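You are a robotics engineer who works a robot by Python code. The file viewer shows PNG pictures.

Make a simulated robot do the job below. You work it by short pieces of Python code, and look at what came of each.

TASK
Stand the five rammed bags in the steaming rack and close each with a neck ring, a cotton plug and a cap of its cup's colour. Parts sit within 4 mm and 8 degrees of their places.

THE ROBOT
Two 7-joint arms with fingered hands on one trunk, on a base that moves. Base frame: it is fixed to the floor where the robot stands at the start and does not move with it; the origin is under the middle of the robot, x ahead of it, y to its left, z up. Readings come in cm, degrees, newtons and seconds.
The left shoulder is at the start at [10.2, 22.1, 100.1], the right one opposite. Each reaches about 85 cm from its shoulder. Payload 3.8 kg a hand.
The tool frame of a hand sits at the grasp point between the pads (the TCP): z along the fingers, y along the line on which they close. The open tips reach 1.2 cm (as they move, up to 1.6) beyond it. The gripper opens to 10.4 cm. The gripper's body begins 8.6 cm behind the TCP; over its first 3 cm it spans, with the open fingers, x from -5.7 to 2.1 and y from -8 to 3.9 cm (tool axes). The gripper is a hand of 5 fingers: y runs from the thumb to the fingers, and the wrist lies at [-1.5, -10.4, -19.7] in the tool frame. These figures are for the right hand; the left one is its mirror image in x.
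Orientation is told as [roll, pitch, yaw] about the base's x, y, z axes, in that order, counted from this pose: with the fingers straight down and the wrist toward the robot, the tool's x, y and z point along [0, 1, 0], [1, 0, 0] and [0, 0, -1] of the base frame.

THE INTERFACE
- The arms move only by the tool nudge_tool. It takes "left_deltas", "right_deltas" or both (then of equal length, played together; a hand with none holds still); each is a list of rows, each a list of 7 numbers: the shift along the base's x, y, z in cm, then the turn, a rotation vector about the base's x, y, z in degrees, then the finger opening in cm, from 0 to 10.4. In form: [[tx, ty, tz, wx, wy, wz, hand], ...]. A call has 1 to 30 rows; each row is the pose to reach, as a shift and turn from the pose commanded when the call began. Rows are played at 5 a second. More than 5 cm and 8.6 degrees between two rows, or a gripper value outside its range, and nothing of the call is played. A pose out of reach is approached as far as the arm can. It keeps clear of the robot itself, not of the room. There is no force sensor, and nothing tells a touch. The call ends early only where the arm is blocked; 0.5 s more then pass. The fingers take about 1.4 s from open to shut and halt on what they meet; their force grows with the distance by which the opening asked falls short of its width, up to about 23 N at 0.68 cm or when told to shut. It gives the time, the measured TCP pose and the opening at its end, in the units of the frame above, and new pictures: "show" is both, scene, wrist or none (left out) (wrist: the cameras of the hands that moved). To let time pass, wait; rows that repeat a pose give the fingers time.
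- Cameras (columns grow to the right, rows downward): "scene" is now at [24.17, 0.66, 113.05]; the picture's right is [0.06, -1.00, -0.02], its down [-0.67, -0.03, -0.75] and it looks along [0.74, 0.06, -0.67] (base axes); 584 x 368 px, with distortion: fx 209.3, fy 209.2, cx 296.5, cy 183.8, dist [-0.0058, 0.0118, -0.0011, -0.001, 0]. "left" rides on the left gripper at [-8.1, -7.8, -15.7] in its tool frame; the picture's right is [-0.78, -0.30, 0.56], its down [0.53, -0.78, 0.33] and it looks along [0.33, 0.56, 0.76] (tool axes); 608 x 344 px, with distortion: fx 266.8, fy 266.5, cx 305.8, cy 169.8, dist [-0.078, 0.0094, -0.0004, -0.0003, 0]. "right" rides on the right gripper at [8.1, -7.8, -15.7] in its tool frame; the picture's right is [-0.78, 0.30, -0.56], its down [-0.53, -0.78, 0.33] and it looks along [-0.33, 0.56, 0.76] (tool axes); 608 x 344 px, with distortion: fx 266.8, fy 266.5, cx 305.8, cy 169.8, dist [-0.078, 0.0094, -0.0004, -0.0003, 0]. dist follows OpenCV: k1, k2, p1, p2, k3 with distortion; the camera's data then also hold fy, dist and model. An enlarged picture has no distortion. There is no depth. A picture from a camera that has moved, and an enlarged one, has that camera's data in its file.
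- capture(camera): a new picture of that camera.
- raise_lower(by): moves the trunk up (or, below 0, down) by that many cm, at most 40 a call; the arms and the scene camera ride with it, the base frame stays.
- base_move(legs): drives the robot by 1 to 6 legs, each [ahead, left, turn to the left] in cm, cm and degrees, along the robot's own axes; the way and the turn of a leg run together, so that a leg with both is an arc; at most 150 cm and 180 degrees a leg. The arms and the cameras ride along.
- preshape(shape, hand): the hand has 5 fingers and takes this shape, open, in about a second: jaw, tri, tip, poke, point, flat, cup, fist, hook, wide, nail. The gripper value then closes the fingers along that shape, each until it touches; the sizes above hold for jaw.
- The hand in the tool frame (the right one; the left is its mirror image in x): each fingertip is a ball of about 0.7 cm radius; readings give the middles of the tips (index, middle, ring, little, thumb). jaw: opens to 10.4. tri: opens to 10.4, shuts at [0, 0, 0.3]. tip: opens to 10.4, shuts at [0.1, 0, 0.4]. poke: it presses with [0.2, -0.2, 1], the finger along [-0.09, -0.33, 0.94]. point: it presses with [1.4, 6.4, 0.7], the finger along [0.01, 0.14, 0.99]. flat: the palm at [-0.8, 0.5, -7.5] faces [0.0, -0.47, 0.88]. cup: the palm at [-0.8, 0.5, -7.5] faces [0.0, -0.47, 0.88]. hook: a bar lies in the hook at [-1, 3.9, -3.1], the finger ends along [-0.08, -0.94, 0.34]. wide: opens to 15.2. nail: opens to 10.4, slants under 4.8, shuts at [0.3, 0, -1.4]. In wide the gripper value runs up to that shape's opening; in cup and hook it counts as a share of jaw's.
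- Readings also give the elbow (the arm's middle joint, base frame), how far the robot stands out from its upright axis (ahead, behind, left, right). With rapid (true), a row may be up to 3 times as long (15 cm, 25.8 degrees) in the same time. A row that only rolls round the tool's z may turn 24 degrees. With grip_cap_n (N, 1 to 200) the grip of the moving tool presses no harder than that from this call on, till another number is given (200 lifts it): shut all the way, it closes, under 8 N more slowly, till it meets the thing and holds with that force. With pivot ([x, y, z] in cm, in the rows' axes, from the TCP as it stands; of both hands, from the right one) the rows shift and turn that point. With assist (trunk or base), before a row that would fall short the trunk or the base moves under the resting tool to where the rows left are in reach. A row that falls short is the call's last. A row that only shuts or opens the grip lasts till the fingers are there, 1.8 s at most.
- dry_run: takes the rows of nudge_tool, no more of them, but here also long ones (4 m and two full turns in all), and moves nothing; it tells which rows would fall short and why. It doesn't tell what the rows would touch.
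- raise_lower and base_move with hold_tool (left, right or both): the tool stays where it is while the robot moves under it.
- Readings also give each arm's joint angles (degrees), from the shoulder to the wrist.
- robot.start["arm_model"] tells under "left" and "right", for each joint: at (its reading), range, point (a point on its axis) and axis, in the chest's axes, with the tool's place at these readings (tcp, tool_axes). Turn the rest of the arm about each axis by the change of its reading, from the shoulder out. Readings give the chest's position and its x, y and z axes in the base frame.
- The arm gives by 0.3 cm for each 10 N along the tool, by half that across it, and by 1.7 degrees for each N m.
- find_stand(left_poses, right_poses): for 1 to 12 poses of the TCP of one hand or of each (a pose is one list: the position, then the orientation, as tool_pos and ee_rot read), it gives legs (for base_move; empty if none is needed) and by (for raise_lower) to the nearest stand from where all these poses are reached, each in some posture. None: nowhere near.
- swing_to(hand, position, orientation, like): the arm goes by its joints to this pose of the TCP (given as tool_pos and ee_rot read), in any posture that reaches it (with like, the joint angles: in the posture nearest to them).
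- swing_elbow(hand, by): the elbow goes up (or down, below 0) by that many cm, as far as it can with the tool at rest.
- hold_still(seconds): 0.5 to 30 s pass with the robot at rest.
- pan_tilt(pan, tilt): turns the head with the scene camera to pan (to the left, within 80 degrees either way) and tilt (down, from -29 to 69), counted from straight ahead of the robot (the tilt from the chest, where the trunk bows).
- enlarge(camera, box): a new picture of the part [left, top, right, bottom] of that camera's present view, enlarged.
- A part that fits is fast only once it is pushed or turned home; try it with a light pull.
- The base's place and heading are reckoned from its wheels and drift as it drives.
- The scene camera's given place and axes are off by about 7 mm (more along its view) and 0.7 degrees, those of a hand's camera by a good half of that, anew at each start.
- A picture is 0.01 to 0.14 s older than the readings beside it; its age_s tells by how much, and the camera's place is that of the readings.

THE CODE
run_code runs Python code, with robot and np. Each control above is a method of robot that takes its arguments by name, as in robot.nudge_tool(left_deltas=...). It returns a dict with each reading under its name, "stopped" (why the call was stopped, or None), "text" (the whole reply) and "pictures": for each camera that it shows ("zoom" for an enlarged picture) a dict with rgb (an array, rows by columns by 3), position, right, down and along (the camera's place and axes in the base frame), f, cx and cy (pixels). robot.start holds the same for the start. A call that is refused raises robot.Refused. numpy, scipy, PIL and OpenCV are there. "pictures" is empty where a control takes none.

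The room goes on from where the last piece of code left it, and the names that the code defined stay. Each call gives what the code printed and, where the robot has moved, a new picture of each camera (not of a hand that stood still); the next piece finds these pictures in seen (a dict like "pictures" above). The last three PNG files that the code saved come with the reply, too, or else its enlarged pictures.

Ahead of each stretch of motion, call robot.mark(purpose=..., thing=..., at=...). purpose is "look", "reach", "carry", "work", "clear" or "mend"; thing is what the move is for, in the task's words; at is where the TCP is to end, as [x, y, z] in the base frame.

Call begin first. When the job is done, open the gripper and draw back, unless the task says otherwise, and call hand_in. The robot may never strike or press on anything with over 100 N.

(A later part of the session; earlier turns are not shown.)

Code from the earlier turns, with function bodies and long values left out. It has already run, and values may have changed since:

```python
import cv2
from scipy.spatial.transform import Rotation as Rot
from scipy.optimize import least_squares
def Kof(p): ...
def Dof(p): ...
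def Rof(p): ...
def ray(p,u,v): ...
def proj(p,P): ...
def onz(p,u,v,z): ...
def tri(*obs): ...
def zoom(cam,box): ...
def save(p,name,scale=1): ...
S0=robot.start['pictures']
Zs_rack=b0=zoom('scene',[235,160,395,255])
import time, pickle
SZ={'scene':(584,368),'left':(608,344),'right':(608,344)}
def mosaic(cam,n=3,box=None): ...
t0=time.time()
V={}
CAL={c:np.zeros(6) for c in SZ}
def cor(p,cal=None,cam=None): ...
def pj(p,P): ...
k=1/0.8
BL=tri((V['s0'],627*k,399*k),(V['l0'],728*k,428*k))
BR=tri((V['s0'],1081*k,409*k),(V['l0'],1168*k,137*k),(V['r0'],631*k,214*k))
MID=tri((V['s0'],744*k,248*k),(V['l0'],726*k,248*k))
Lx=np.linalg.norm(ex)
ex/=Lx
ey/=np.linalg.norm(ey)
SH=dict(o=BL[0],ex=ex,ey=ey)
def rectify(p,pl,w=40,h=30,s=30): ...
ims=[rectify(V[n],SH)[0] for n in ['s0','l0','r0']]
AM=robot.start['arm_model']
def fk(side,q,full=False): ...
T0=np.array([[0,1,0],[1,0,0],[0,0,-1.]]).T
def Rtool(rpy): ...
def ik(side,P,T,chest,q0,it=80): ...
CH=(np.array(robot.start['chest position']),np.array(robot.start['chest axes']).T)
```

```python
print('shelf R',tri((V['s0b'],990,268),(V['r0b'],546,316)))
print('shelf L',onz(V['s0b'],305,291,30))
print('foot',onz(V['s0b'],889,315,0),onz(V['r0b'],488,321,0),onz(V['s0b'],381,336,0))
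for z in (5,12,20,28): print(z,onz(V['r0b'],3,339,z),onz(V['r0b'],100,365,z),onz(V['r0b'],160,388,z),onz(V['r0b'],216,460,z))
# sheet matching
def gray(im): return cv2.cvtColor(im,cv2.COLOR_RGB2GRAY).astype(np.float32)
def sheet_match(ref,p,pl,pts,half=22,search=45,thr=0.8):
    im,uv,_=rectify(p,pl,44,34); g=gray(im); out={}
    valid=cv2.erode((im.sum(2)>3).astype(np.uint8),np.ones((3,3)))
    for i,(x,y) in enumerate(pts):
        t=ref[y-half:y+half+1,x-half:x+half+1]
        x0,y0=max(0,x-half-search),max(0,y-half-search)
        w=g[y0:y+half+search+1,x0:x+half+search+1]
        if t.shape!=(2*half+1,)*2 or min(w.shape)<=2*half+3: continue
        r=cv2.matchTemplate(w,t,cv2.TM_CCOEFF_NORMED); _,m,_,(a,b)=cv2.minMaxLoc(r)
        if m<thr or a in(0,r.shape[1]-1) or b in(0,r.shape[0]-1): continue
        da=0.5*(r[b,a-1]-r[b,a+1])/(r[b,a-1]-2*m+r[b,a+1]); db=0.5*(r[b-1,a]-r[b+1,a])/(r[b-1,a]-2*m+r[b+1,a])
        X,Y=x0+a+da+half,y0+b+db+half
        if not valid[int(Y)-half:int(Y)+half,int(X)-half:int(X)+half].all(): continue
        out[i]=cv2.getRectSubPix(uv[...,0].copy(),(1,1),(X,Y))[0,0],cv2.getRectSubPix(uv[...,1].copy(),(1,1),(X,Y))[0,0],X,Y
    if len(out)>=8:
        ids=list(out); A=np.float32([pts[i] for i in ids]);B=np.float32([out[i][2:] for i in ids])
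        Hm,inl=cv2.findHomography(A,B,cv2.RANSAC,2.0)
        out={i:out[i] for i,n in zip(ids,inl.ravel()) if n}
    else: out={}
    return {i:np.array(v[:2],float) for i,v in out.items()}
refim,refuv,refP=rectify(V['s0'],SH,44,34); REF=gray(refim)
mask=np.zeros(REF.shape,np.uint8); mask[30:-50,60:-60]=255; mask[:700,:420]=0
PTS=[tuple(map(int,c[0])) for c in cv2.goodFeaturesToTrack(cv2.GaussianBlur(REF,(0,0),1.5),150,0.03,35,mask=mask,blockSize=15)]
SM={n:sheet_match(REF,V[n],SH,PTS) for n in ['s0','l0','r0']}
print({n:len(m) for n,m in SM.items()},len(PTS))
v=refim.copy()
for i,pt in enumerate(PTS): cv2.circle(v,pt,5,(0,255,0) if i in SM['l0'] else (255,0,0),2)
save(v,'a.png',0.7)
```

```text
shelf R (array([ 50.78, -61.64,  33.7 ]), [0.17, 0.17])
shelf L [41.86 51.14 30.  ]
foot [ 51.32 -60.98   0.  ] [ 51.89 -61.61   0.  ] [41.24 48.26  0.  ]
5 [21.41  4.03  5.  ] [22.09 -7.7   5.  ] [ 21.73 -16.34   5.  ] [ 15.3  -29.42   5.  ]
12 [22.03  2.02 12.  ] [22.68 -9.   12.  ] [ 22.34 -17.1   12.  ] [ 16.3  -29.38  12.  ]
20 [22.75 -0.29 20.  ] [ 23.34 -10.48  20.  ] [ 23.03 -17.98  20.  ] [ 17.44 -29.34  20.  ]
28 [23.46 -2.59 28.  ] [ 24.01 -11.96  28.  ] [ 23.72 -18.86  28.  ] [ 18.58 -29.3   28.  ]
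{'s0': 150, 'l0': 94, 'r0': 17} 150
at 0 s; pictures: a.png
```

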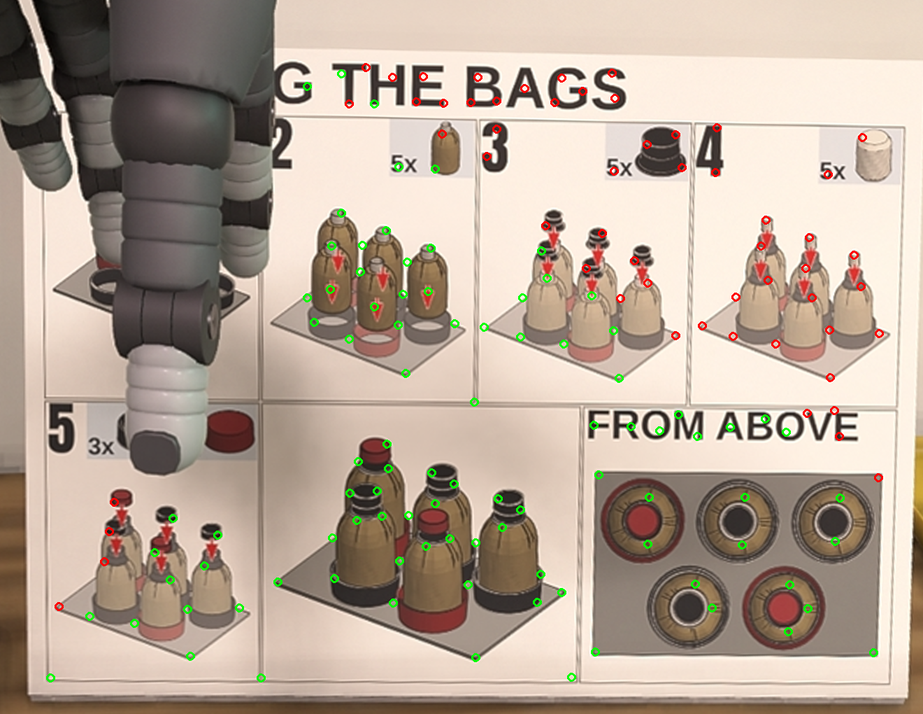

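```python
from scipy.ndimage import map_coordinates, gaussian_filter1d
TH=np.linspace(0,2*np.pi,72,endpoint=False); CS=np.c_[np.cos(TH),np.sin(TH),0*TH]
def solid(c,prof,tilt=None):
    P=np.vstack([CS*r+[0,0,z] for r,z in prof])
    if tilt is not None: P=Rot.from_rotvec(np.radians([tilt[0],tilt[1],0])).apply(P)
    return P+np.array(c)
def hull(p,P):
    uv=pj(p,P); i=cv2.convexHull((uv-uv.mean(0)).astype(np.float32),returnPoints=False,clockwise=False).ravel(); h=uv[i]
    e=np.roll(h,-1,0)-h; L=np.linalg.norm(e,axis=1); ok=L>1e-3; h,e,L=h[ok],e[ok],L[ok]
    n=np.c_[e[:,1],-e[:,0]]/L[:,None]
    if np.sum(n*(h-h.mean(0)))<0: n=-n
    return h,e,L,n
def sdist(H,E):
    h,e,L,n=H; return (E@n.T-np.sum(h*n,1)).max(1)
def samp(H,N):
    h,e,L,n=H; cs=np.r_[0,np.cumsum(L)]; s=(np.arange(N)+.5)/N*cs[-1]; i=np.searchsorted(cs,s)-1
    return h[i]+e[i]*((s-cs[i])/L[i])[:,None],n[i]
def feat(p):
    if '_lab' not in p:
        im=p['rgb'].astype(np.float32)/255
        lab=cv2.cvtColor(im,cv2.COLOR_RGB2Lab); p['_lab']=cv2.GaussianBlur(lab,(0,0),0.8)
    return p['_lab']
def edges(p,H,N=80,w=8,pol=None,thr=1.0,excl=(),keep=None):
    """pol: Lab weights of (inside minus outside) that is to be positive"""
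    lab=feat(p); X,n=samp(H,N); t=np.arange(-w-2,w+2.01,0.5); out=[]
    for x,nn in zip(X,n):
        if not(3<x[0]<lab.shape[1]-3 and 3<x[1]<lab.shape[0]-3): continue
        if any(sdist(Hx,x[None])[0]<2 for Hx in excl): continue
        if keep is not None and not keep(x,nn): continue
        tg=np.array([-nn[1],nn[0]]); pr=0
        for s in(-1.5,0,1.5):
            q=x+t[:,None]*nn+s*tg
            pr=pr+np.stack([map_coordinates(lab[...,c],[q[:,1],q[:,0]],order=1,mode='nearest') for c in range(3)],1)/3
        g=-np.gradient(pr,0.5,axis=0)
        m=np.linalg.norm(g,axis=1) if pol is None else g@np.array(pol,float)
        sc=m*np.exp(-0.5*(t/w)**2); sc[:4]=sc[-4:]=-1e9; j=int(np.argmax(sc))
        while 1<j<len(t)-2 and max(m[j-1],m[j+1])>m[j]: j+=1 if m[j+1]>m[j-1] else -1
        if m[j]<thr or j<2 or j>len(t)-3: continue
        d=0.5*(m[j-1]-m[j+1])/(m[j-1]-2*m[j]+m[j+1]-1e-9)
        out.append(x+(t[j]+0.5*d)*nn)
    return np.array(out).reshape(-1,2)
def draw(p,Hs,Es=(),pad=25,size=420):
    allp=np.vstack([H[0] for H in Hs]); lo=allp.min(0)-pad; hi=allp.max(0)+pad; s=size/max(hi-lo); c=(lo+hi)/2
    M=np.array([[s,0,size/2-s*c[0]],[0,s,size/2-s*c[1]]]); im=cv2.warpAffine(p['rgb'],M,(size,size),flags=cv2.INTER_CUBIC)
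    for H in Hs: cv2.polylines(im,[np.int32(((H[0]-c)*s+size/2)*16)],True,(0,255,0),1,cv2.LINE_AA,4)
    for E in Es:
        for x in E: cv2.circle(im,tuple(np.int32(((x-c)*s+size/2)*16)),20,(255,0,255),-1,cv2.LINE_AA,4)
    return im
def grid(ims,n=4):
    ims=list(ims)
    while len(ims)%n and len(ims)>n: ims.append(np.zeros_like(ims[0]))
    return np.vstack([np.hstack(ims[i:i+n]) for i in range(0,len(ims),n)])
def fit(p,model,x0,ws=(14,8,4,3),prior=None,N=80):
    """model(x)-> list of (3D points, edge options, indices of parts that hide it)"""
    x=np.array(x0,float); x0=x.copy()
    for w in ws:
        parts=model(x); Hs=[hull(p,a[0]) for a in parts]
        Es=[edges(p,H,N,w,excl=[Hs[j] for j in a[2]],**a[1]) if a[1] is not None else np.zeros((0,2)) for H,a in zip(Hs,parts)]
        def res(y):
            r=[sdist(hull(p,a[0]),E) for a,E in zip(model(y),Es) if len(E)]
            if prior is not None: r.append((y-x0)/np.array(prior))
            return np.concatenate(r)
        o=least_squares(res,x,loss='cauchy',f_scale=max(0.7,w/5),diff_step=None,x_scale=1.0,jac=lambda y:np.stack([(res(y+1e-2*e)-res(y-1e-2*e))/2e-2 for e in np.eye(len(y))],1)); x=o.x
    Hs=[hull(p,a[0]) for a in model(x)]
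    return x,Hs,Es,float(np.median(np.abs(o.fun)))
cs0={'BL':(674,466),'BM':(805,468),'BR':(938,471),'FL':(729,555),'FR':(883,560)}
cl0={'BL':(824,509),'BM':(939,441),'BR':(1076,359),'FL':(940,594),'FR':(1091,520)}
cr0={'BR':(364,146),'FR':(160,168),'BM':(194,40)}
ims=[];CUPOBS={}
for nm,cc in (('s0',cs0),('l0',cl0),('r0',cr0)):
    for c,(u,v) in cc.items():
        P=onz(V[nm],u*k,v*k,78.6); red=c in('BL','FR')
        pol=(0,1,0.3) if red else (-1,0,0)
        mod=lambda x:[(solid([x[0],x[1],78.6],[(x[2],0),(x[2],-x[3])]),dict(pol=pol),[])]
        x,Hs,Es,e=fit(V[nm],mod,[P[0],P[1],4.2,2.8],prior=[5,5,1,1])
        print(nm,c,x,round(e,2)); ims.append(draw(V[nm],Hs,Es,size=330)); 
        CUPOBS[nm,c]=Es[0][np.abs(sdist(Hs[0],Es[0]))<1.5]
save(grid(ims,5),'a.png')
```

```text
s0 BL [61.92  9.66  4.21  3.01] 0.4
s0 BM [61.9  -0.39  4.3   2.44] 0.47
s0 BR [ 62.05 -10.44   4.26   2.87] 0.38
s0 FL [52.81  4.54  4.15  2.9 ] 0.15
s0 FR [53.03 -5.48  4.34  2.74] 0.32
l0 BL [61.87 10.51  4.4   2.53] 0.23
l0 BM [61.74  0.37  4.34  2.15] 0.44
l0 BR [61.99 -9.87  4.39  2.46] 0.26
l0 FL [52.62  5.41  4.29  2.75] 0.46
l0 FR [52.78 -4.85  4.41  0.29] 0.14
r0 BR [61.51 -9.47  4.31  3.15] 0.31
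r0 FR [52.04 -4.65  4.41  2.79] 0.45
r0 BM [61.03  0.56  4.24  2.92] 0.38
at 0 s; pictures: a.png
```

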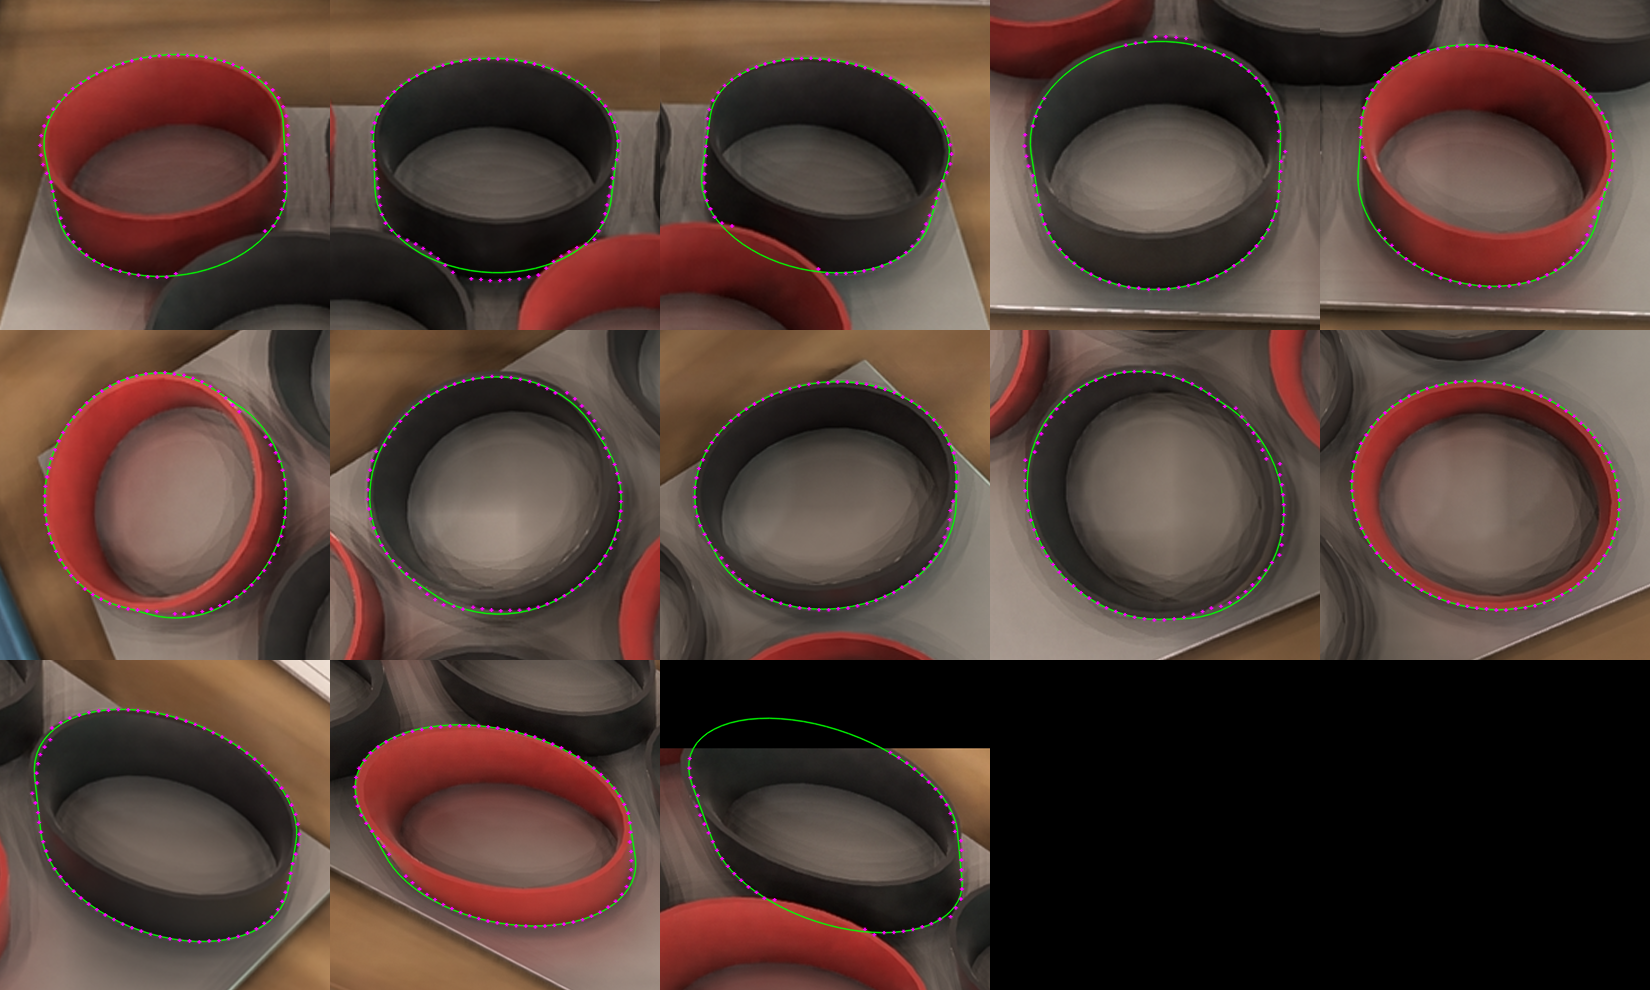

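```python
CUPN={'BL':(1,1),'BM':(1,0),'BR':(1,-1),'FL':(-1,.5),'FR':(-1,-.5)}
def cupc(rk,c):
    a,b=CUPN[c]; d=np.array([a*rk[5]/2,b*rk[4]]); t=np.radians(rk[2])
    return np.array([rk[0]+np.cos(t)*d[0]-np.sin(t)*d[1],rk[1]+np.sin(t)*d[0]+np.cos(t)*d[1],rk[3]])
ims=[]
for nm,cc in (('s0',cs0),('l0',cl0),('r0',cr0)):
    for c,(u,v) in cc.items():
        P=onz(V[nm],u*k,v*k,78.6); red=c in('BL','FR')
        pol=(0,1,0.3) if red else (-1,0,0)
        mod=lambda x:[(solid([x[0],x[1],78.6],[(x[2],0),(x[2]-x[4],-x[3])]),dict(pol=pol),[])]
        x,Hs,Es,e=fit(V[nm],mod,[P[0],P[1],4.35,2.9,0.25],prior=[5,5,1,.1,.1])
        print(nm,c,x,round(e,2))
        CUPOBS[nm,c]=Es[0][np.abs(sdist(Hs[0],Es[0]))<1.2]
ns0={'A':(360,458),'B':(338,357),'C':(117,478),'D':(312,284),'E':(485,275)}
nl0={'A':(615,744),'B':(527,624)}
NECKOBS={}
def neckmod(z,r=None,ri=None,h=None):
    def m(x):
        R=r or x[2]; RI=ri or x[3]; H=h or x[4]
        return [(solid([x[0],x[1],z],[(R,0),(R,-H)]),dict(pol=(0.5,-0.3,-1)),[]),(solid([x[0],x[1],z],[(RI,0)]),dict(pol=(-1,0,0),thr=1.5),[])]
    return m
for nm,cc in (('s0',ns0),('l0',nl0)):
    for c,(u,v) in cc.items():
        P=onz(V[nm],u*k,v*k,89)
        x,Hs,Es,e=fit(V[nm],neckmod(89),[P[0],P[1],1.35,1.15,1.7],ws=(6,4,3),prior=[5,5,1,1,1],N=50)
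        print(nm,c,x,round(e,2)); ims.append(draw(V[nm],Hs,Es,size=400,pad=15))
        NECKOBS[nm,c]=Es[0][np.abs(sdist(Hs[0],Es[0]))<1.5]
save(grid(ims,4),'a.png')
```

```text
s0 BL [61.76  9.61  4.34  2.98  0.24] 0.11
s0 BM [61.85 -0.39  4.34  2.96  0.2 ] 0.11
s0 BR [ 61.96 -10.41   4.33   2.97   0.2 ] 0.07
s0 FL [52.71  4.53  4.24  2.78  0.12] 0.19
s0 FR [52.99 -5.49  4.36  3.01  0.21] 0.16
l0 BL [61.84 10.49  4.42  3.14  0.26] 0.09
l0 BM [61.71  0.27  4.38  2.6   0.23] 0.36
l0 BR [61.97 -9.86  4.41  2.99  0.19] 0.1
l0 FL [52.61  5.39  4.3   4.41  0.31] 0.36
l0 FR [52.78 -4.85  4.41  2.9   0.21] 0.12
r0 BR [61.38 -9.52  4.42  3.08  0.19] 0.09
r0 FR [52.02 -4.68  4.44  3.11  0.23] 0.19
r0 BM [61.07  0.61  4.2   2.97 -0.06] 0.41
s0 A [50.52 24.51  1.26  1.05  1.62] 0.32
s0 B [60.63 31.2   1.25  1.04  1.62] 0.25
s0 C [48.47 37.13  1.26  1.08  1.65] 0.36
s0 D [71.07 39.07  1.25  1.05  1.64] 0.21
s0 E [72.75 25.51  1.23  1.02  1.64] 0.22
l0 A [50.75 25.74  1.28  1.09  1.66] 0.31
l0 B [61.29 32.75  1.3   1.07  1.65] 0.17
at 0 s; pictures: a.png
```

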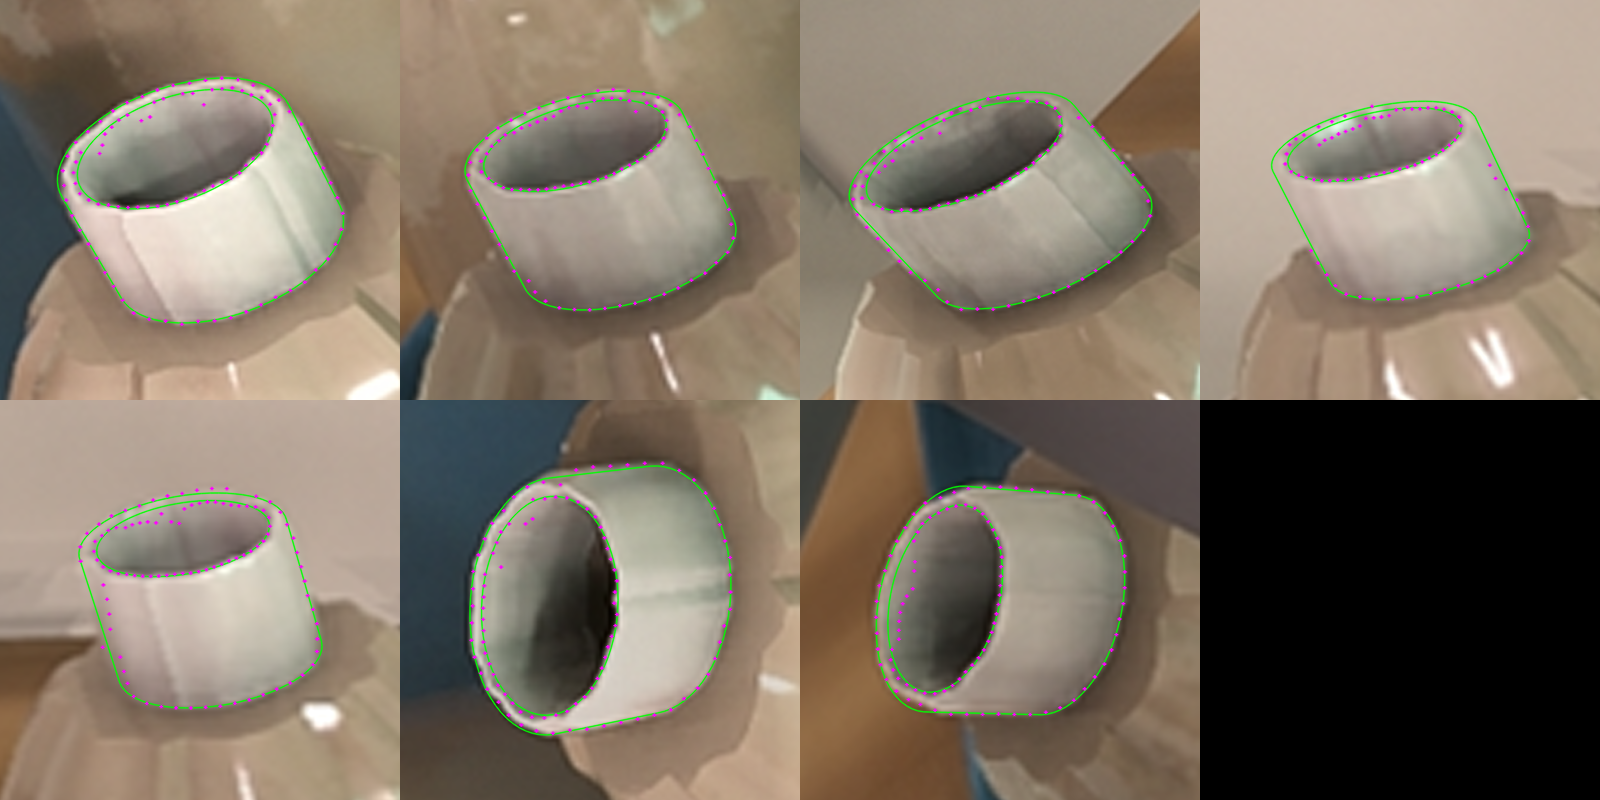

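```python
PAR={'cal_scene':np.zeros(6),'cal_left':np.zeros(6),'cal_right':np.zeros(6),
     'rack':np.array([57.3,0.,0.,78.6,10.05,9.05]),'cup':np.array([4.38,4.18,3.0]),
     'sheet':np.zeros(3),'neck':np.array([1.27,1.65]),'zneck0':np.array([89.])}
PRI={'cal_scene':(np.zeros(6),np.array([.4,.4,.7,.45,.45,.45])),'cal_left':(np.zeros(6),np.array([.25,.25,.4,.27,.27,.27])),'cal_right':(np.zeros(6),np.array([.25,.25,.4,.27,.27,.27]))}
for c,(u,v) in ns0.items(): PAR['bag'+c]=onz(V['s0'],u*k,v*k,89)[:2]
def vw(n,P=None):
    P=PAR if P is None else P; p=V[n]
    q=cor(p,{p['cam']:P['cal_'+p['cam']]+P.get('v_'+n,0)})
    if 'base' in p and p['base'] in P:
        b=P[p['base']]; Rz=Rot.from_euler('z',b[2],degrees=True).as_matrix(); c=np.array(p['basec'])
        q.update(position=Rz@(q['position']-c)+c+[b[0],b[1],0],right=Rz@q['right'],down=Rz@q['down'],along=Rz@q['along'])
    return q
def addview(n,p,sig=(.02,.03)):
    V[n]=p; feat(p); PAR['v_'+n]=np.zeros(6); PRI['v_'+n]=(np.zeros(6),np.array([sig[0]]*3+[sig[1]]*3))
for n in('s0','l0','r0'): addview(n,V[n])
TERMS={}
def vkeys(n): return ['cal_'+V[n]['cam'],'v_'+n]+([V[n]['base']] if 'base' in V[n] else [])
def addsil(name,n,keys,f,E,sig=1.5):
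    if len(E)>5: TERMS[name]=(vkeys(n)+keys,lambda P:sdist(hull(vw(n,P),f(P)),E)/sig)
def cupS(P,c): return solid(cupc(P['rack'],c),[(P['cup'][0],0),(P['cup'][1],-P['cup'][2])])
def neckS(P,c): return solid([*P['bag'+c],P['zneck0'][0]],[(P['neck'][0],0),(P['neck'][0],-P['neck'][1])])
def sheetpl(P):
    R=Rot.from_rotvec(np.radians(P['sheet'][1]*SH['ex']+P['sheet'][2]*SH['ey'])).as_matrix()
    return dict(o=SH['o']+P['sheet'][0]*np.cross(SH['ex'],SH['ey']),ex=R@SH['ex'],ey=R@SH['ey'])
def sheetpts(P):
    p=vw('s0',P); uv=np.array([SM['s0'][i] for i in range(len(PTS))]); d=np.c_[(uv-[p['cx'],p['cy']])/p['f'],np.ones(len(uv))]@Rof(p)
    pl=sheetpl(P); nn=np.cross(pl['ex'],pl['ey']); return p['position']+d*(((pl['o']-p['position'])@nn)/(d@nn))[:,None]
def addsheet(n,sig=1.2):
    ids=list(SM[n]); uv=np.array([SM[n][i] for i in ids])
    if len(ids)>=8: TERMS['sheet_'+n]=(list(dict.fromkeys(vkeys(n)+vkeys('s0')+['sheet'])),lambda P:(pj(vw(n,P),sheetpts(P)[ids])-uv).ravel()/sig)
for (n,c),E in CUPOBS.items(): addsil(f'cup{c}_{n}',n,['rack','cup'],lambda P,c=c:cupS(P,c),E)
for (n,c),E in NECKOBS.items(): addsil(f'neck{c}_{n}',n,['bag'+c,'zneck0','neck'],lambda P,c=c:neckS(P,c),E)
addsheet('l0');addsheet('r0')
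def solve(it=8,show=True,only=None,fs=0.6):
    T={a:b for a,b in TERMS.items() if only is None or any(q in only for q in b[0])}
    keys=[q for q in PAR if any(q in t[0] for t in T.values()) and (only is None or q in only)]
    off=dict(zip(keys,np.cumsum([0]+[len(PAR[q]) for q in keys]))); N=sum(len(PAR[q]) for q in keys)
    for i in range(it):
        A=np.eye(N)*1e-4; b=np.zeros(N); st={}
        for nm,(ks,f) in T.items():
            r=f(PAR); idx=[];J=[]
            for q in ks:
                if q not in off: continue
                for j in range(len(PAR[q])):
                    P=dict(PAR);P[q]=PAR[q].copy();P[q][j]+=2e-3; J.append((f(P)-r)/2e-3); idx.append(off[q]+j)
            J=np.array(J).T; sc=max(fs,1.0*np.median(np.abs(r))) ; w=1/(1+(r/sc)**2) if len(r)>6 else np.ones(len(r))
            A[np.ix_(idx,idx)]+=J.T@(J*w[:,None]); b[idx]-=J.T@(r*w); st[nm]=round(float(np.median(np.abs(r))),2)
        for q in keys:
            if q in PRI:
                s=slice(off[q],off[q]+len(PAR[q])); m,sg=PRI[q]; A[s,s]+=np.diag(1/sg**2); b[s]-=(PAR[q]-m)/sg**2
        d=np.linalg.solve(A,b)
        for q in keys: PAR[q]=PAR[q]+d[off[q]:off[q]+len(PAR[q])]
        if np.abs(d).max()<2e-3: break
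    sd=np.sqrt(np.diag(np.linalg.inv(A)))
    for c in SZ: CAL[c]=PAR['cal_'+c]
    if show:
        for q in keys:
            if (show is True and not q.startswith('v_')) or (show is not True and q in show): print(q,PAR[q],'+-',sd[off[q]:off[q]+len(PAR[q])])
        print('worst',sorted(st.items(),key=lambda a:-a[1])[:6])
t0=time.time();solve(15);print(time.time()-t0)
```

```text
cal_scene [-0.3   0.41 -0.97 -0.51  0.28  0.19] +- [0.24 0.23 0.25 0.11 0.14 0.13]
cal_left [ 0.12  0.08 -0.29  0.17 -0.05  0.35] +- [0.2  0.18 0.26 0.14 0.11 0.14]
cal_right [ 0.13 -0.3   0.46  0.34  0.13 -0.61] +- [0.21 0.21 0.25 0.15 0.14 0.16]
rack [56.89  0.03  0.79 79.09 10.07  9.07] +- [0.33 0.23 0.18 0.51 0.11 0.1 ]
cup [4.37 4.16 3.05] +- [0.05 0.05 0.04]
sheet [1.35 3.88 2.22] +- [0.69 0.26 0.23]
neck [1.3  1.65] +- [0.02 0.03]
zneck0 [88.96] +- [0.41]
bagA [50.31 25.57] +- [0.29 0.46]
bagB [60.8  32.63] +- [0.38 0.54]
bagC [48.09 38.48] +- [0.3 0.6]
bagD [71.69 40.93] +- [0.5  0.63]
bagE [73.55 26.95] +- [0.51 0.49]
worst [('cupFL_l0', 0.3), ('cupBM_r0', 0.25), ('cupBM_l0', 0.22), ('neckE_s0', 0.21), ('neckA_l0', 0.21), ('neckA_s0', 0.19)]
2.685370683670044
at 0 s; pictures: none, as the robot has not moved
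```

```python
from scipy.spatial.transform import Slerp
ST={'last':robot.start}
def upd(r):
    ST['last']=r
    if r.get('stopped'): print('STOPPED:',r['stopped'])
    return r
def pose(side):
    r=ST['last']; return np.array(r[side+'_tool_pos']),Rot.from_euler('xyz',r[side+'_ee_rot'],degrees=True)
def tool(side):
    p,R=pose(side); return p,R.as_matrix()@T0
GRIP={'left':10.4,'right':10.4}
def plan(side,wps,v=3.6,w=7.0,blend=4.0,g0=None,minrows=2,ease=2):
    """wps: (pos, rpy or None, opening or None); rounded corners, eased start and stop"""
    p0,R0=pose(side); Ps=[p0];Rs=[R0];Gs=[GRIP[side] if g0 is None else g0]
    for p,r,g in wps:
        Ps.append(np.array(p,float)); Rs.append(Rs[-1] if r is None else Rot.from_euler('xyz',r,degrees=True)); Gs.append(Gs[-1] if g is None else g)
    X=np.array([np.r_[p-p0,np.degrees((R*R0.inv()).as_rotvec()),g] for p,R,g in zip(Ps,Rs,Gs)])
    bl=blend if np.ndim(blend) else [blend]*len(X)
    pts=[X[0]]
    for i in range(1,len(X)-1):
        la=np.linalg.norm(X[i,:3]-X[i-1,:3])+1e-6; lb=np.linalg.norm(X[i+1,:3]-X[i,:3])+1e-6
        a=X[i]+(X[i-1]-X[i])*min(0.5,bl[i-1]/la); b=X[i]+(X[i+1]-X[i])*min(0.5,bl[i-1]/lb)
        for t in np.linspace(0,1,12): pts.append((1-t)**2*a+2*t*(1-t)*X[i]+t*t*b)
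    pts.append(X[-1]); pts=np.array(pts); d=np.diff(pts,axis=0)
    s=np.r_[0,np.cumsum(np.maximum(np.linalg.norm(d[:,:3],axis=1)/v,np.linalg.norm(d[:,3:6],axis=1)/w)+1e-9)]
    n=max(minrows,int(np.ceil(s[-1]+ease*min(1,s[-1]/2))))
    wt=np.array([min(1,(i+1)/(ease+1),(n-i)/(ease+1)) for i in range(n)]); u=np.cumsum(wt)/wt.sum()*s[-1]
    rows=np.stack([np.interp(u,s,pts[:,j]) for j in range(7)],1); rows[:,6]=np.clip(rows[:,6],0,10.4)
    return rows
def play(side,rows,show='none',**kw):
    rows=np.round(rows,3); r=upd(robot.nudge_tool(**{side+'_deltas':rows.tolist()},show=show,**kw)); GRIP[side]=float(rows[-1,6])
    print(side,'t',r['time'],'pos',r[side+'_tool_pos'],'rot',r[side+'_ee_rot'],'gap',r[side+'_finger_gap'],'rows',len(rows),'q',np.round(r[side+'_joint angles']))
    return r
def go(side,wps,dry=True,kw={},**k2):
    rows=plan(side,wps,**k2)
    assert len(rows)<=30,len(rows)
    if dry:
        d=robot.dry_run(**{side+'_deltas':np.round(rows,3).tolist()})
        ST['dry']=d
        if 'short' in d['text'] and 'no row' not in d['text'].lower() and 'none' not in d['text'].lower(): print(d['text']); raise RuntimeError('dry run')
    return play(side,rows,**kw)
rows=plan('left',[([50.4,20,99.5],[0,0,-18],6.5),([50.3,25.6,94],[0,0,-25],5.5)])
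print(rows)
d=robot.dry_run(left_deltas=rows.tolist()); print(d.keys(),d['text'])
```

```text
[[ -0.16   1.08  -0.24  -0.    -0.01  -1.27  10.12]
 [ -0.47   3.24  -0.72  -0.    -0.02  -3.81   9.57]
 [ -0.95   6.47  -1.45  -0.01  -0.04  -7.63   8.75]
 [ -1.42   9.71  -2.17  -0.01  -0.06 -11.44   7.92]
 [ -1.88  12.93  -2.98  -0.01  -0.08 -15.24   7.11]
 [ -2.19  15.92  -4.43  -0.02  -0.1  -18.84   6.42]
 [ -2.3   18.49  -6.57  -0.02  -0.1  -22.01   5.93]
 [ -2.33  20.08  -8.14  -0.02  -0.1  -24.     5.64]
 [ -2.34  20.88  -8.92  -0.02  -0.1  -25.     5.5 ]]
dict_keys(['stopped', 'text', 'every row is in reach', 'left fingertips at the last pose, as now bent (base frame)', 'pictures']) every row is in reach
left fingertips at the last pose, as now bent (base frame): [[55.2, 22.6, 93.7], [56.0, 24.1, 93.6], [56.8, 25.6, 94.0], [57.2, 27.1, 95.9], [44.9, 28.1, 93.7]]
at 0 s; pictures: scene
```

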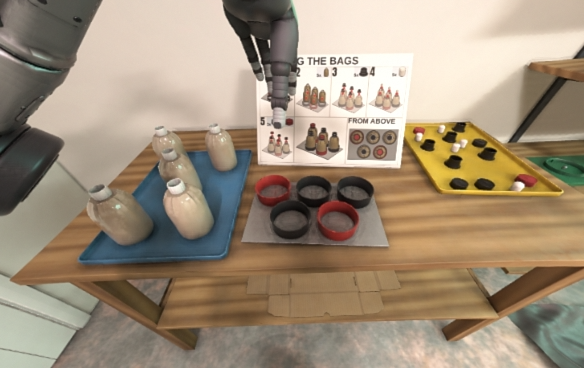

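```python
def go(side,wps,dry=True,kw={},**k2):
    rows=plan(side,wps,**k2)
    assert len(rows)<=30,len(rows)
    if dry:
        d=robot.dry_run(**{side+'_deltas':np.round(rows,3).tolist()})
        if 'every row is in reach' not in d['text']: print(d['text']); raise RuntimeError('dry run')
    return play(side,rows,**kw)
robot.mark(purpose='reach',thing='first rammed bag',at=[50.3,25.6,87.9])
r=upd(robot.preshape(shape='tri',hand='left')); print(r['left_fingertips'],r['left_finger_gap'])
r=go('left',[([50.4,20,99.5],[0,0,-18],6.5),([50.3,25.6,94],[0,0,-25],5.5)])
print(r['text'])
```

```text
[[-0.8, 5.79, 0.32], [0.9, 5.93, 0.43], [2.46, -0.77, -4.96], [3.54, -0.93, -5.5], [0.01, -5.95, 0.26]] 10.2
left t 3.2 pos [50.2, 25.61, 94.05] rot [0.2, -0.2, -25.0] gap 5.31 rows 9 q [ 92.  79. -46. 122.  90. -79.  18.]
time: 3.2
left_tool_pos: [50.2, 25.61, 94.05]
left_ee_rot: [0.2, -0.2, -25.0]
left_finger_gap: 5.31
left_shape: tri
left_fingertips: [[-0.91, 3.37, 0.42], [0.78, 3.34, 0.36], [2.48, -0.65, -5.62], [3.57, -0.72, -6.19], [-0.02, -3.34, 0.3]]
left_joint angles: [91.6, 78.8, -46.5, 122.4, 89.7, -78.8, 18.5]
left_elbow: [18.35, 50.22, 99.71]
right_tool_pos: [39.32, -36.96, 103.54]
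right_ee_rot: [0.1, 0.0, 0.1]
right_finger_gap: 10.36
right_shape: jaw
right_fingertips: [[0.58, 5.72, 0.23], [-1.09, 5.93, 0.38], [-2.84, 5.96, -0.09], [-4.28, 5.68, -1.89], [0.03, -5.9, 0.21]]
right_joint angles: [72.3, 124.8, -19.1, 125.1, 118.4, -72.1, 19.6]
right_elbow: [-0.94, -46.49, 111.95]
left joints allow a turn about the tool's z of: [170.0, -160.0]
trunk travel left (down, up): [-10.0, 35.6]
robot x, y, heading: [0.08, -0.2, 0.0]
stands out: [57.1, 31.6, 57.5, 54.2]
chest position: [6.37, 0.02, 101.47]
chest axes: [[0.9459, 0.0, -0.3243], [0.0, 1.0, 0.0], [0.3243, 0.0, 0.9459]]
head pan, tilt: [3.8, 22.8]
at 3 s; pictures: scene, left
```

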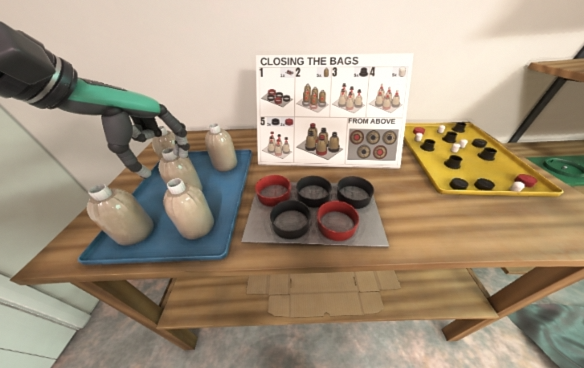

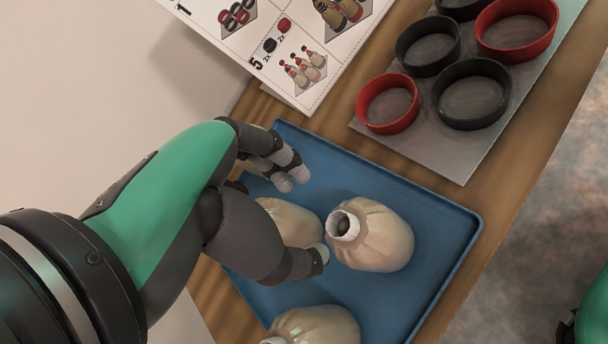

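```python
def track(n,name,keys,f,pol,ws=(10,5,3),N=60,sig=1.5,excl=(),tol=1.5,add=True,thr=1.0,keep=None,minn=10):
    """find the outline of a known solid near where it is expected (2D shift + scale), keep the edge points"""
    p=vw(n); P3=f(PAR)
    if np.min((P3-p['position'])@p['along'])<2: return None
    H0=hull(p,P3); c=H0[0].mean(0); x=np.zeros(3); rad=np.mean(np.linalg.norm(H0[0]-c,axis=1))
    def Hof(x): s=1+x[2]/rad; return (c+(H0[0]-c)*s+x[:2],H0[1]*s,H0[2]*s,H0[3])
    for w in ws:
        E=edges(p,Hof(x),N,w,pol=pol,excl=excl,thr=thr,keep=keep)
        if len(E)<minn: return None
        x=least_squares(lambda y:np.r_[sdist(Hof(y),E),y[2]*0.5,y[:2]*0.05],x,loss='cauchy',f_scale=max(.7,w/5),diff_step=1e-3).x
    E=E[np.abs(sdist(Hof(x),E))<tol]
    if len(E)<minn: return None
    if add: addsil(name,n,keys,f,E,sig)
    return draw(p,[H0],[E],size=300,pad=15),x,len(E)
def see_cups(n,cs,**kw):
    out=[]
    for c in cs:
        t=track(n,f'cup{c}_{n}',['rack','cup'],lambda P,c=c:cupS(P,c),(0,1,.3) if c in('BL','FR') else (-1,0,0),**kw)
        if t: out.append(t[0]); print(n,c,t[1],t[2])
    return out
def see_necks(n,cs,**kw):
    out=[]
    for c in cs:
        t=track(n,f'neck{c}_{n}',['bag'+c,'zneck0','neck'],lambda P,c=c:neckS(P,c),(0.5,-.3,-1),**kw)
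        if t: out.append(t[0]); print(n,c,t[1],t[2])
    return out
def see_sheet(n):
    global REF
    pl=sheetpl(PAR); P3=sheetpts(PAR)
    ref=gray(rectify(vw('s0'),pl,44,34)[0])
    q=np.c_[((P3-pl['o'])@pl['ex']+1)*30,(33-(P3-pl['o'])@pl['ey'])*30]; qi=np.round(q).astype(int)
    m=sheet_match(ref,vw(n),pl,[tuple(a) for a in qi])
    # correct for the rounding of the template centres
    Pi=pl['o']+(qi[:,:1]/30-1)*pl['ex']+(33-qi[:,1:]/30)*pl['ey']; dd=pj(vw(n),P3)-pj(vw(n),Pi)
    SM[n]={i:a+dd[i] for i,a in m.items()}; addsheet(n); print(n,'sheet',len(m))
addview('l1',mosaic('left',3,[150,0,608,344]))
ims=see_cups('l1',['BL','BM','FL','FR'])+see_necks('l1',['A'],ws=(14,7,3)); see_sheet('l1')
solve(10)
save(grid(ims,5),'a.png'); save(V['l1'],'b.png',0.8)
```

```text
l1 BL [ 2.97 -5.91  0.21] 60
l1 BM [ 1.34 -4.12 -1.61] 38
l1 FL [ 3.7  -3.82 -1.82] 44
l1 FR [ 5.28 -7.99  0.77] 44
l1 A [ 3.65 -7.55 -0.38] 58
l1 sheet 27
cal_scene [-0.22  0.29 -1.02 -0.46  0.32  0.22] +- [0.16 0.18 0.22 0.09 0.11 0.1 ]
cal_left [ 0.17  0.16 -0.41  0.23 -0.03  0.39] +- [0.15 0.13 0.2  0.09 0.08 0.11]
cal_right [ 0.02 -0.37  0.37  0.31  0.18 -0.58] +- [0.18 0.19 0.22 0.13 0.12 0.13]
rack [56.62 -0.02  0.84 79.46  9.99  8.99] +- [0.13 0.11 0.13 0.22 0.03 0.02]
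cup [4.33 4.12 3.02] +- [0.01 0.01 0.02]
sheet [1.9  3.83 2.23] +- [0.15 0.23 0.18]
neck [1.28 1.64] +- [0.01 0.02]
zneck0 [89.25] +- [0.21]
bagA [50.08 25.32] +- [0.13 0.11]
bagB [60.48 32.32] +- [0.12 0.11]
bagC [47.88 38.12] +- [0.14 0.14]
bagD [71.26 40.55] +- [0.14 0.13]
bagE [73.11 26.69] +- [0.13 0.1 ]
worst [('neckA_l1', 0.32), ('cupFL_l1', 0.31), ('cupFL_l0', 0.29), ('cupBM_l0', 0.23), ('neckC_s0', 0.22), ('neckE_s0', 0.22)]
at 3 s; pictures: a.png, b.png
```

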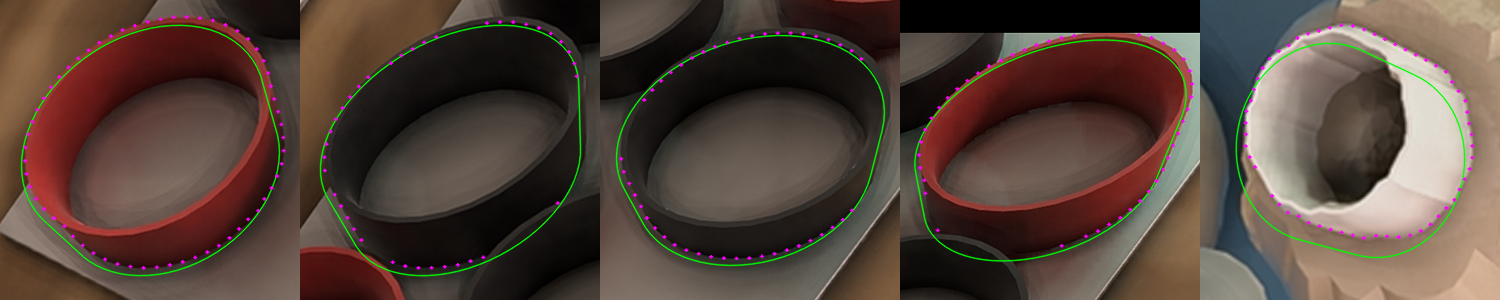

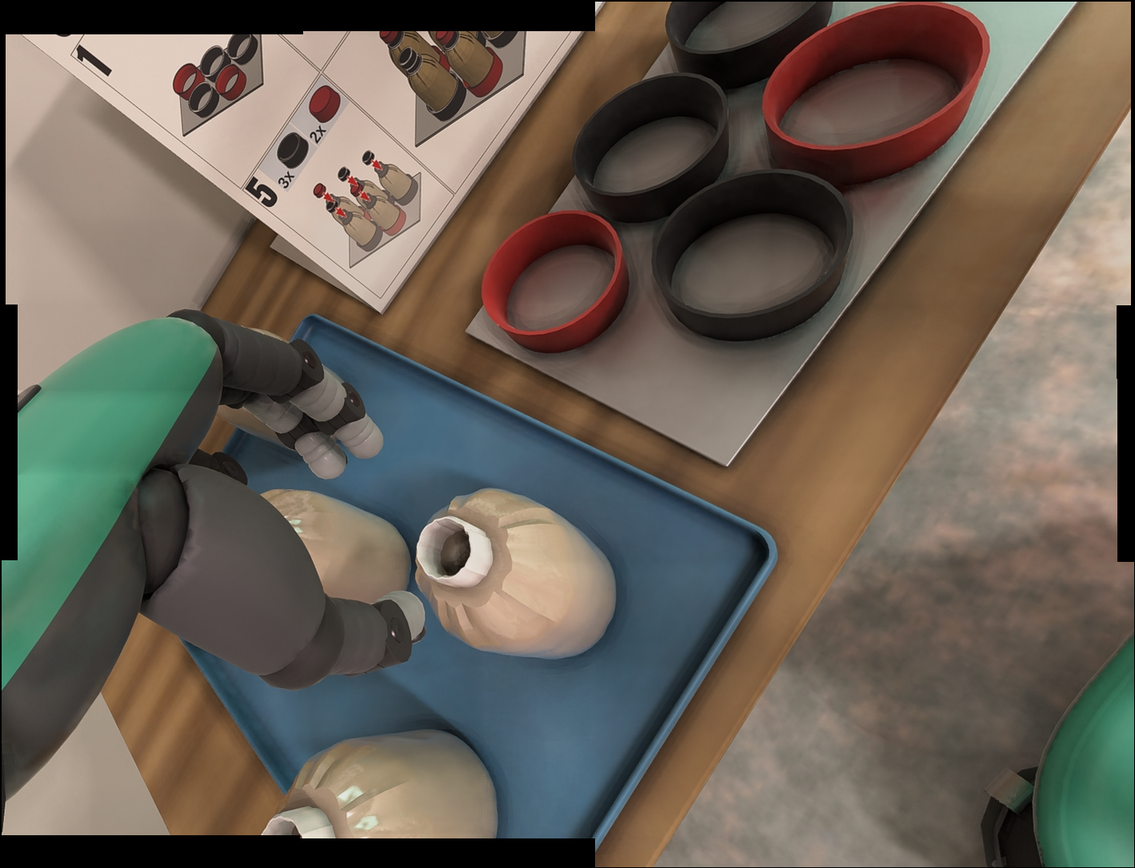

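```python
def sphere(c,r,p):
    d=np.array(c)-p['position']; L=np.linalg.norm(d); d/=L; a=np.cross(d,[0.3,0.5,1]);a/=np.linalg.norm(a);b=np.cross(d,a)
    return c-d*r*r/L+r*np.sqrt(1-(r/L)**2)*(CS[:,:1]*a+CS[:,1:2]*b)
def tips(side,r=None):
    r=r or ST['last']; T=Rtool(r[side+'_ee_rot']); return np.array(r[side+'_tool_pos'])+np.array(r[side+'_fingertips'])@T.T
addview('s1',mosaic('scene',6,[100,110,250,250]))
tp=tips('left'); ims=[]
for n in('l1','s1'):
    p=vw(n)
    ims.append(draw(p,[hull(p,sphere(tp[i],0.7,p)) for i in(0,1)],size=400,pad=40))
    ims.append(draw(p,[hull(p,sphere(tp[i],0.7,p)) for i in(4,)],size=400,pad=40))
for n in ('s1','l1','l0'):
    p=vw(n); c=PAR['bagA']
    mod=lambda x:[(solid([c[0],c[1],89.25],[(x[0],-x[2]),(x[0],-x[1]+0.6),(x[0]-0.15,-x[1]+0.2),(x[0]-.6,-x[1])]),dict(pol=(0.3,0.5,1),keep=lambda q,nn:True),[])]
    x,Hs,Es,e=fit(p,mod,[3.6,12.8,5],prior=[1,1,.01]); print(n,x,e); ims.append(draw(p,Hs,Es,size=400,pad=50))
p=vw('l1'); cc=cupc(PAR['rack'],'BL')
ims.append(draw(p,[hull(p,solid(cc,[(4.1,0)])),hull(p,solid(cc,[(3.9,-3)]))],size=400))
save(grid(ims,4),'a.png')
```

```text
s1 [ 3.56 12.77  5.  ] 0.7424341389421443
l1 [ 3.54 12.62  4.67] 1.002968822292985
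l0 [ 3.58 12.54  4.66] 0.40631713589073115
at 3 s; pictures: a.png
```

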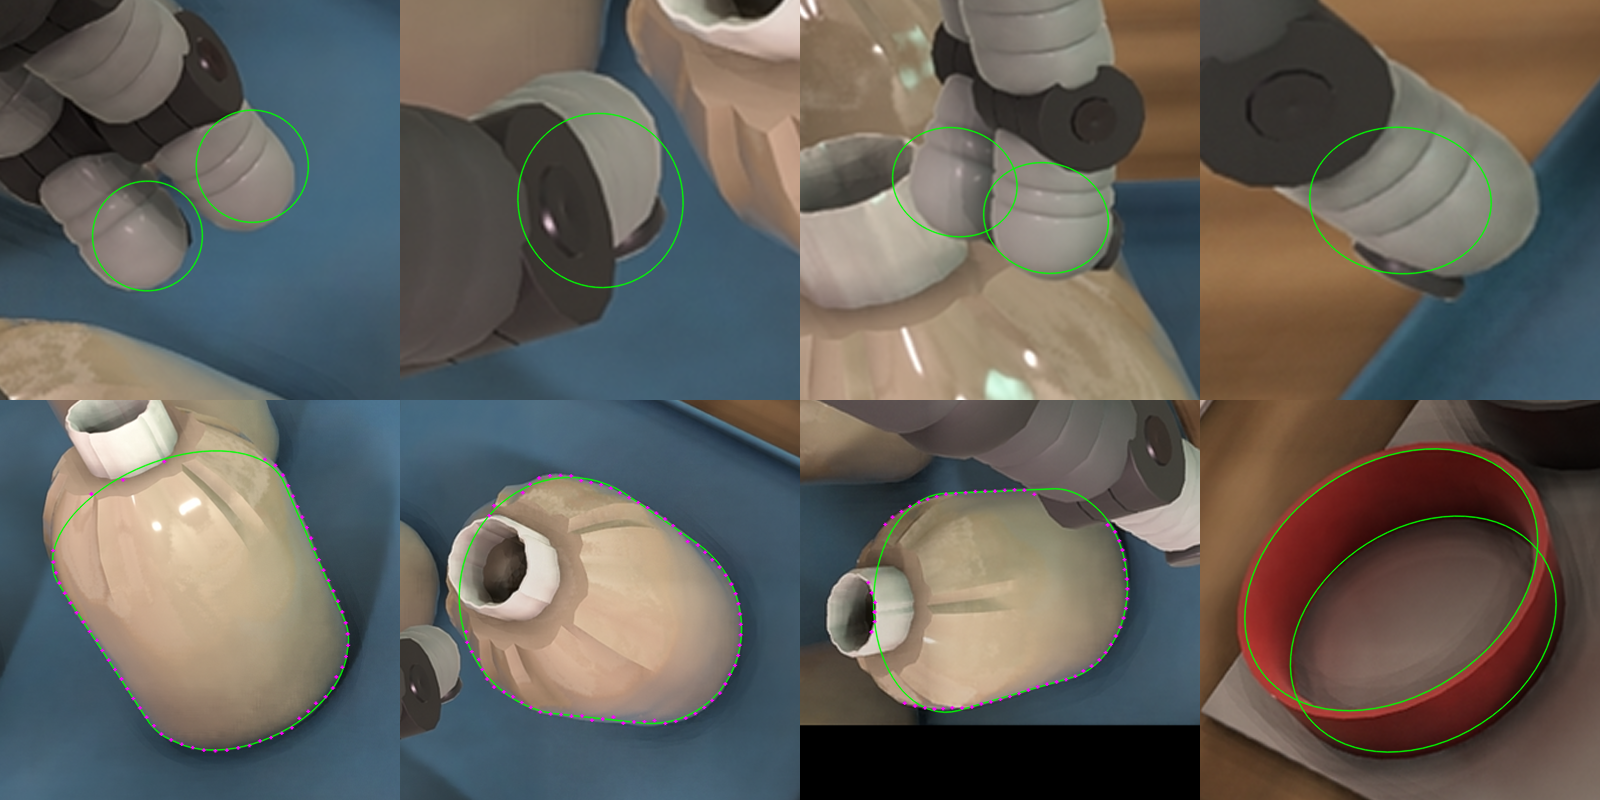

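```python
c=PAR['bagA']
r=go('left',[([c[0],c[1],88.85],[0,0,-25],4.0)],v=2.0)
def grip(side,g,**kw):
    r=upd(robot.nudge_tool(**{side+'_deltas':[[0,0,0,0,0,0,g]]},show='none',**kw)); GRIP[side]=g
    print(side,'grip',r[side+'_finger_gap'],'pos',r[side+'_tool_pos'],r[side+'_ee_rot'],'tips',[r[side+'_fingertips'][i] for i in(0,1,4)]); return r
r=grip('left',0)
a=zoom('left',[240,140,392,290]); b=zoom('scene',[130,140,230,240])
```

```text
left t 4.7 pos [50.08, 25.23, 88.69] rot [0.0, 0.4, -25.0] gap 4.01 rows 5 q [ 85.  82. -50. 126.  86. -71.  19.]
left grip 2.94 pos [50.06, 25.32, 88.8] [0.1, 0.3, -24.9] tips [[-0.95, 1.88, 0.35], [0.98, 2.08, 0.29], [0.03, -2.23, 0.37]]
at 6 s; pictures: scene, left, 095_zoom.png, 096_zoom.png
```

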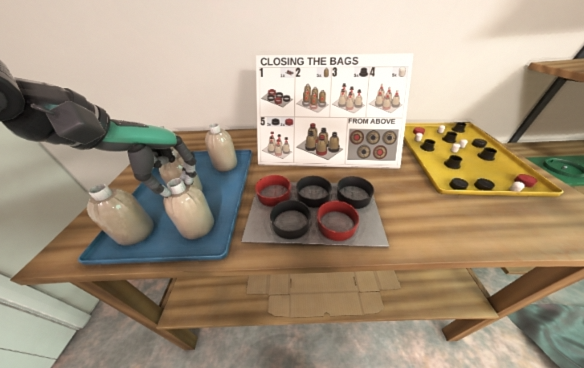

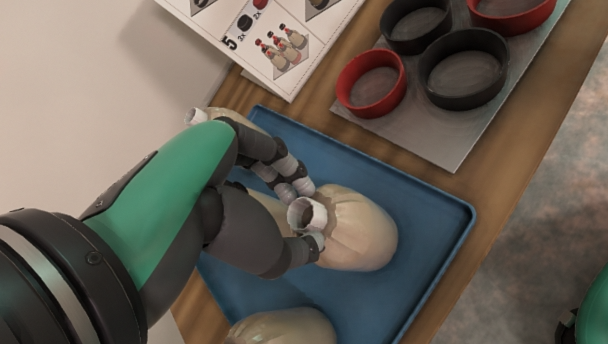

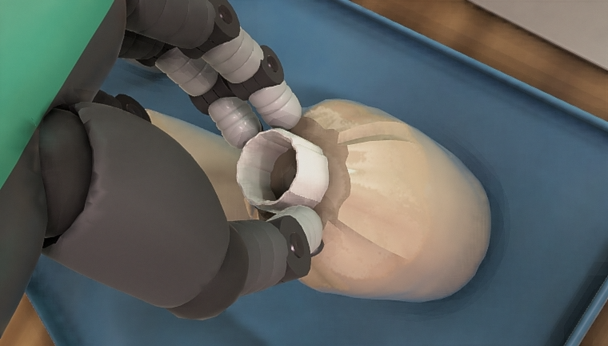

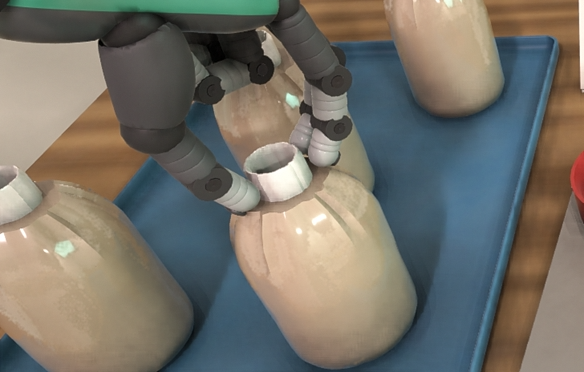

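```python
addview('l2',mosaic('left',3,[150,0,608,344]))
ims=see_cups('l2',['BL','BM','FL'])+see_necks('l2',['E']); see_sheet('l2')
solve(10)
a=zoom('left',[270,175,350,250]); b=zoom('scene',[150,165,205,205]); a['cam']='left';b['cam']='scene'
tp=tips('left'); ims=[]
for p in (cor(a),cor(b)):
    ims.append(draw(p,[hull(p,sphere(tp[i],0.7,p)) for i in(0,1,4)]+[hull(p,neckS(PAR,'A'))],size=700,pad=40))
save(grid(ims,2),'a.png'); save(np.vstack([a['rgb'][:,:584],b['rgb']]),'b.png',1.5)
```

```text
l2 BL [ 0.92 -3.04  0.44] 59
l2 BM [ 1.77 -3.47  0.63] 36
l2 FL [ 1.87 -0.07 -1.79] 42
l2 E [-1.6  -3.69  0.26] 36
l2 sheet 18
cal_scene [-0.22  0.15 -0.84 -0.42  0.37  0.23] +- [0.16 0.18 0.21 0.08 0.1  0.09]
cal_left [ 0.08  0.09 -0.26  0.3  -0.08  0.42] +- [0.15 0.13 0.2  0.08 0.08 0.1 ]
cal_right [-0.08 -0.54  0.5   0.26  0.24 -0.59] +- [0.17 0.17 0.22 0.13 0.12 0.13]
rack [56.67  0.05  0.87 79.57  9.94  8.95] +- [0.12 0.1  0.12 0.21 0.02 0.02]
cup [4.31 4.11 3.  ] +- [0.01 0.01 0.02]
sheet [2.01 3.85 2.32] +- [0.14 0.22 0.17]
neck [1.27 1.64] +- [0.01 0.02]
zneck0 [89.34] +- [0.21]
bagA [50.16 25.26] +- [0.12 0.11]
bagB [60.5  32.22] +- [0.11 0.1 ]
bagC [47.97 38.02] +- [0.12 0.13]
bagD [71.21 40.43] +- [0.12 0.12]
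bagE [73.1  26.62] +- [0.11 0.09]
worst [('cupFL_l2', 0.51), ('neckA_l1', 0.34), ('cupFL_l1', 0.33), ('cupFL_l0', 0.29), ('neckE_s0', 0.29), ('neckC_s0', 0.24)]
at 6 s; pictures: a.png, b.png
```

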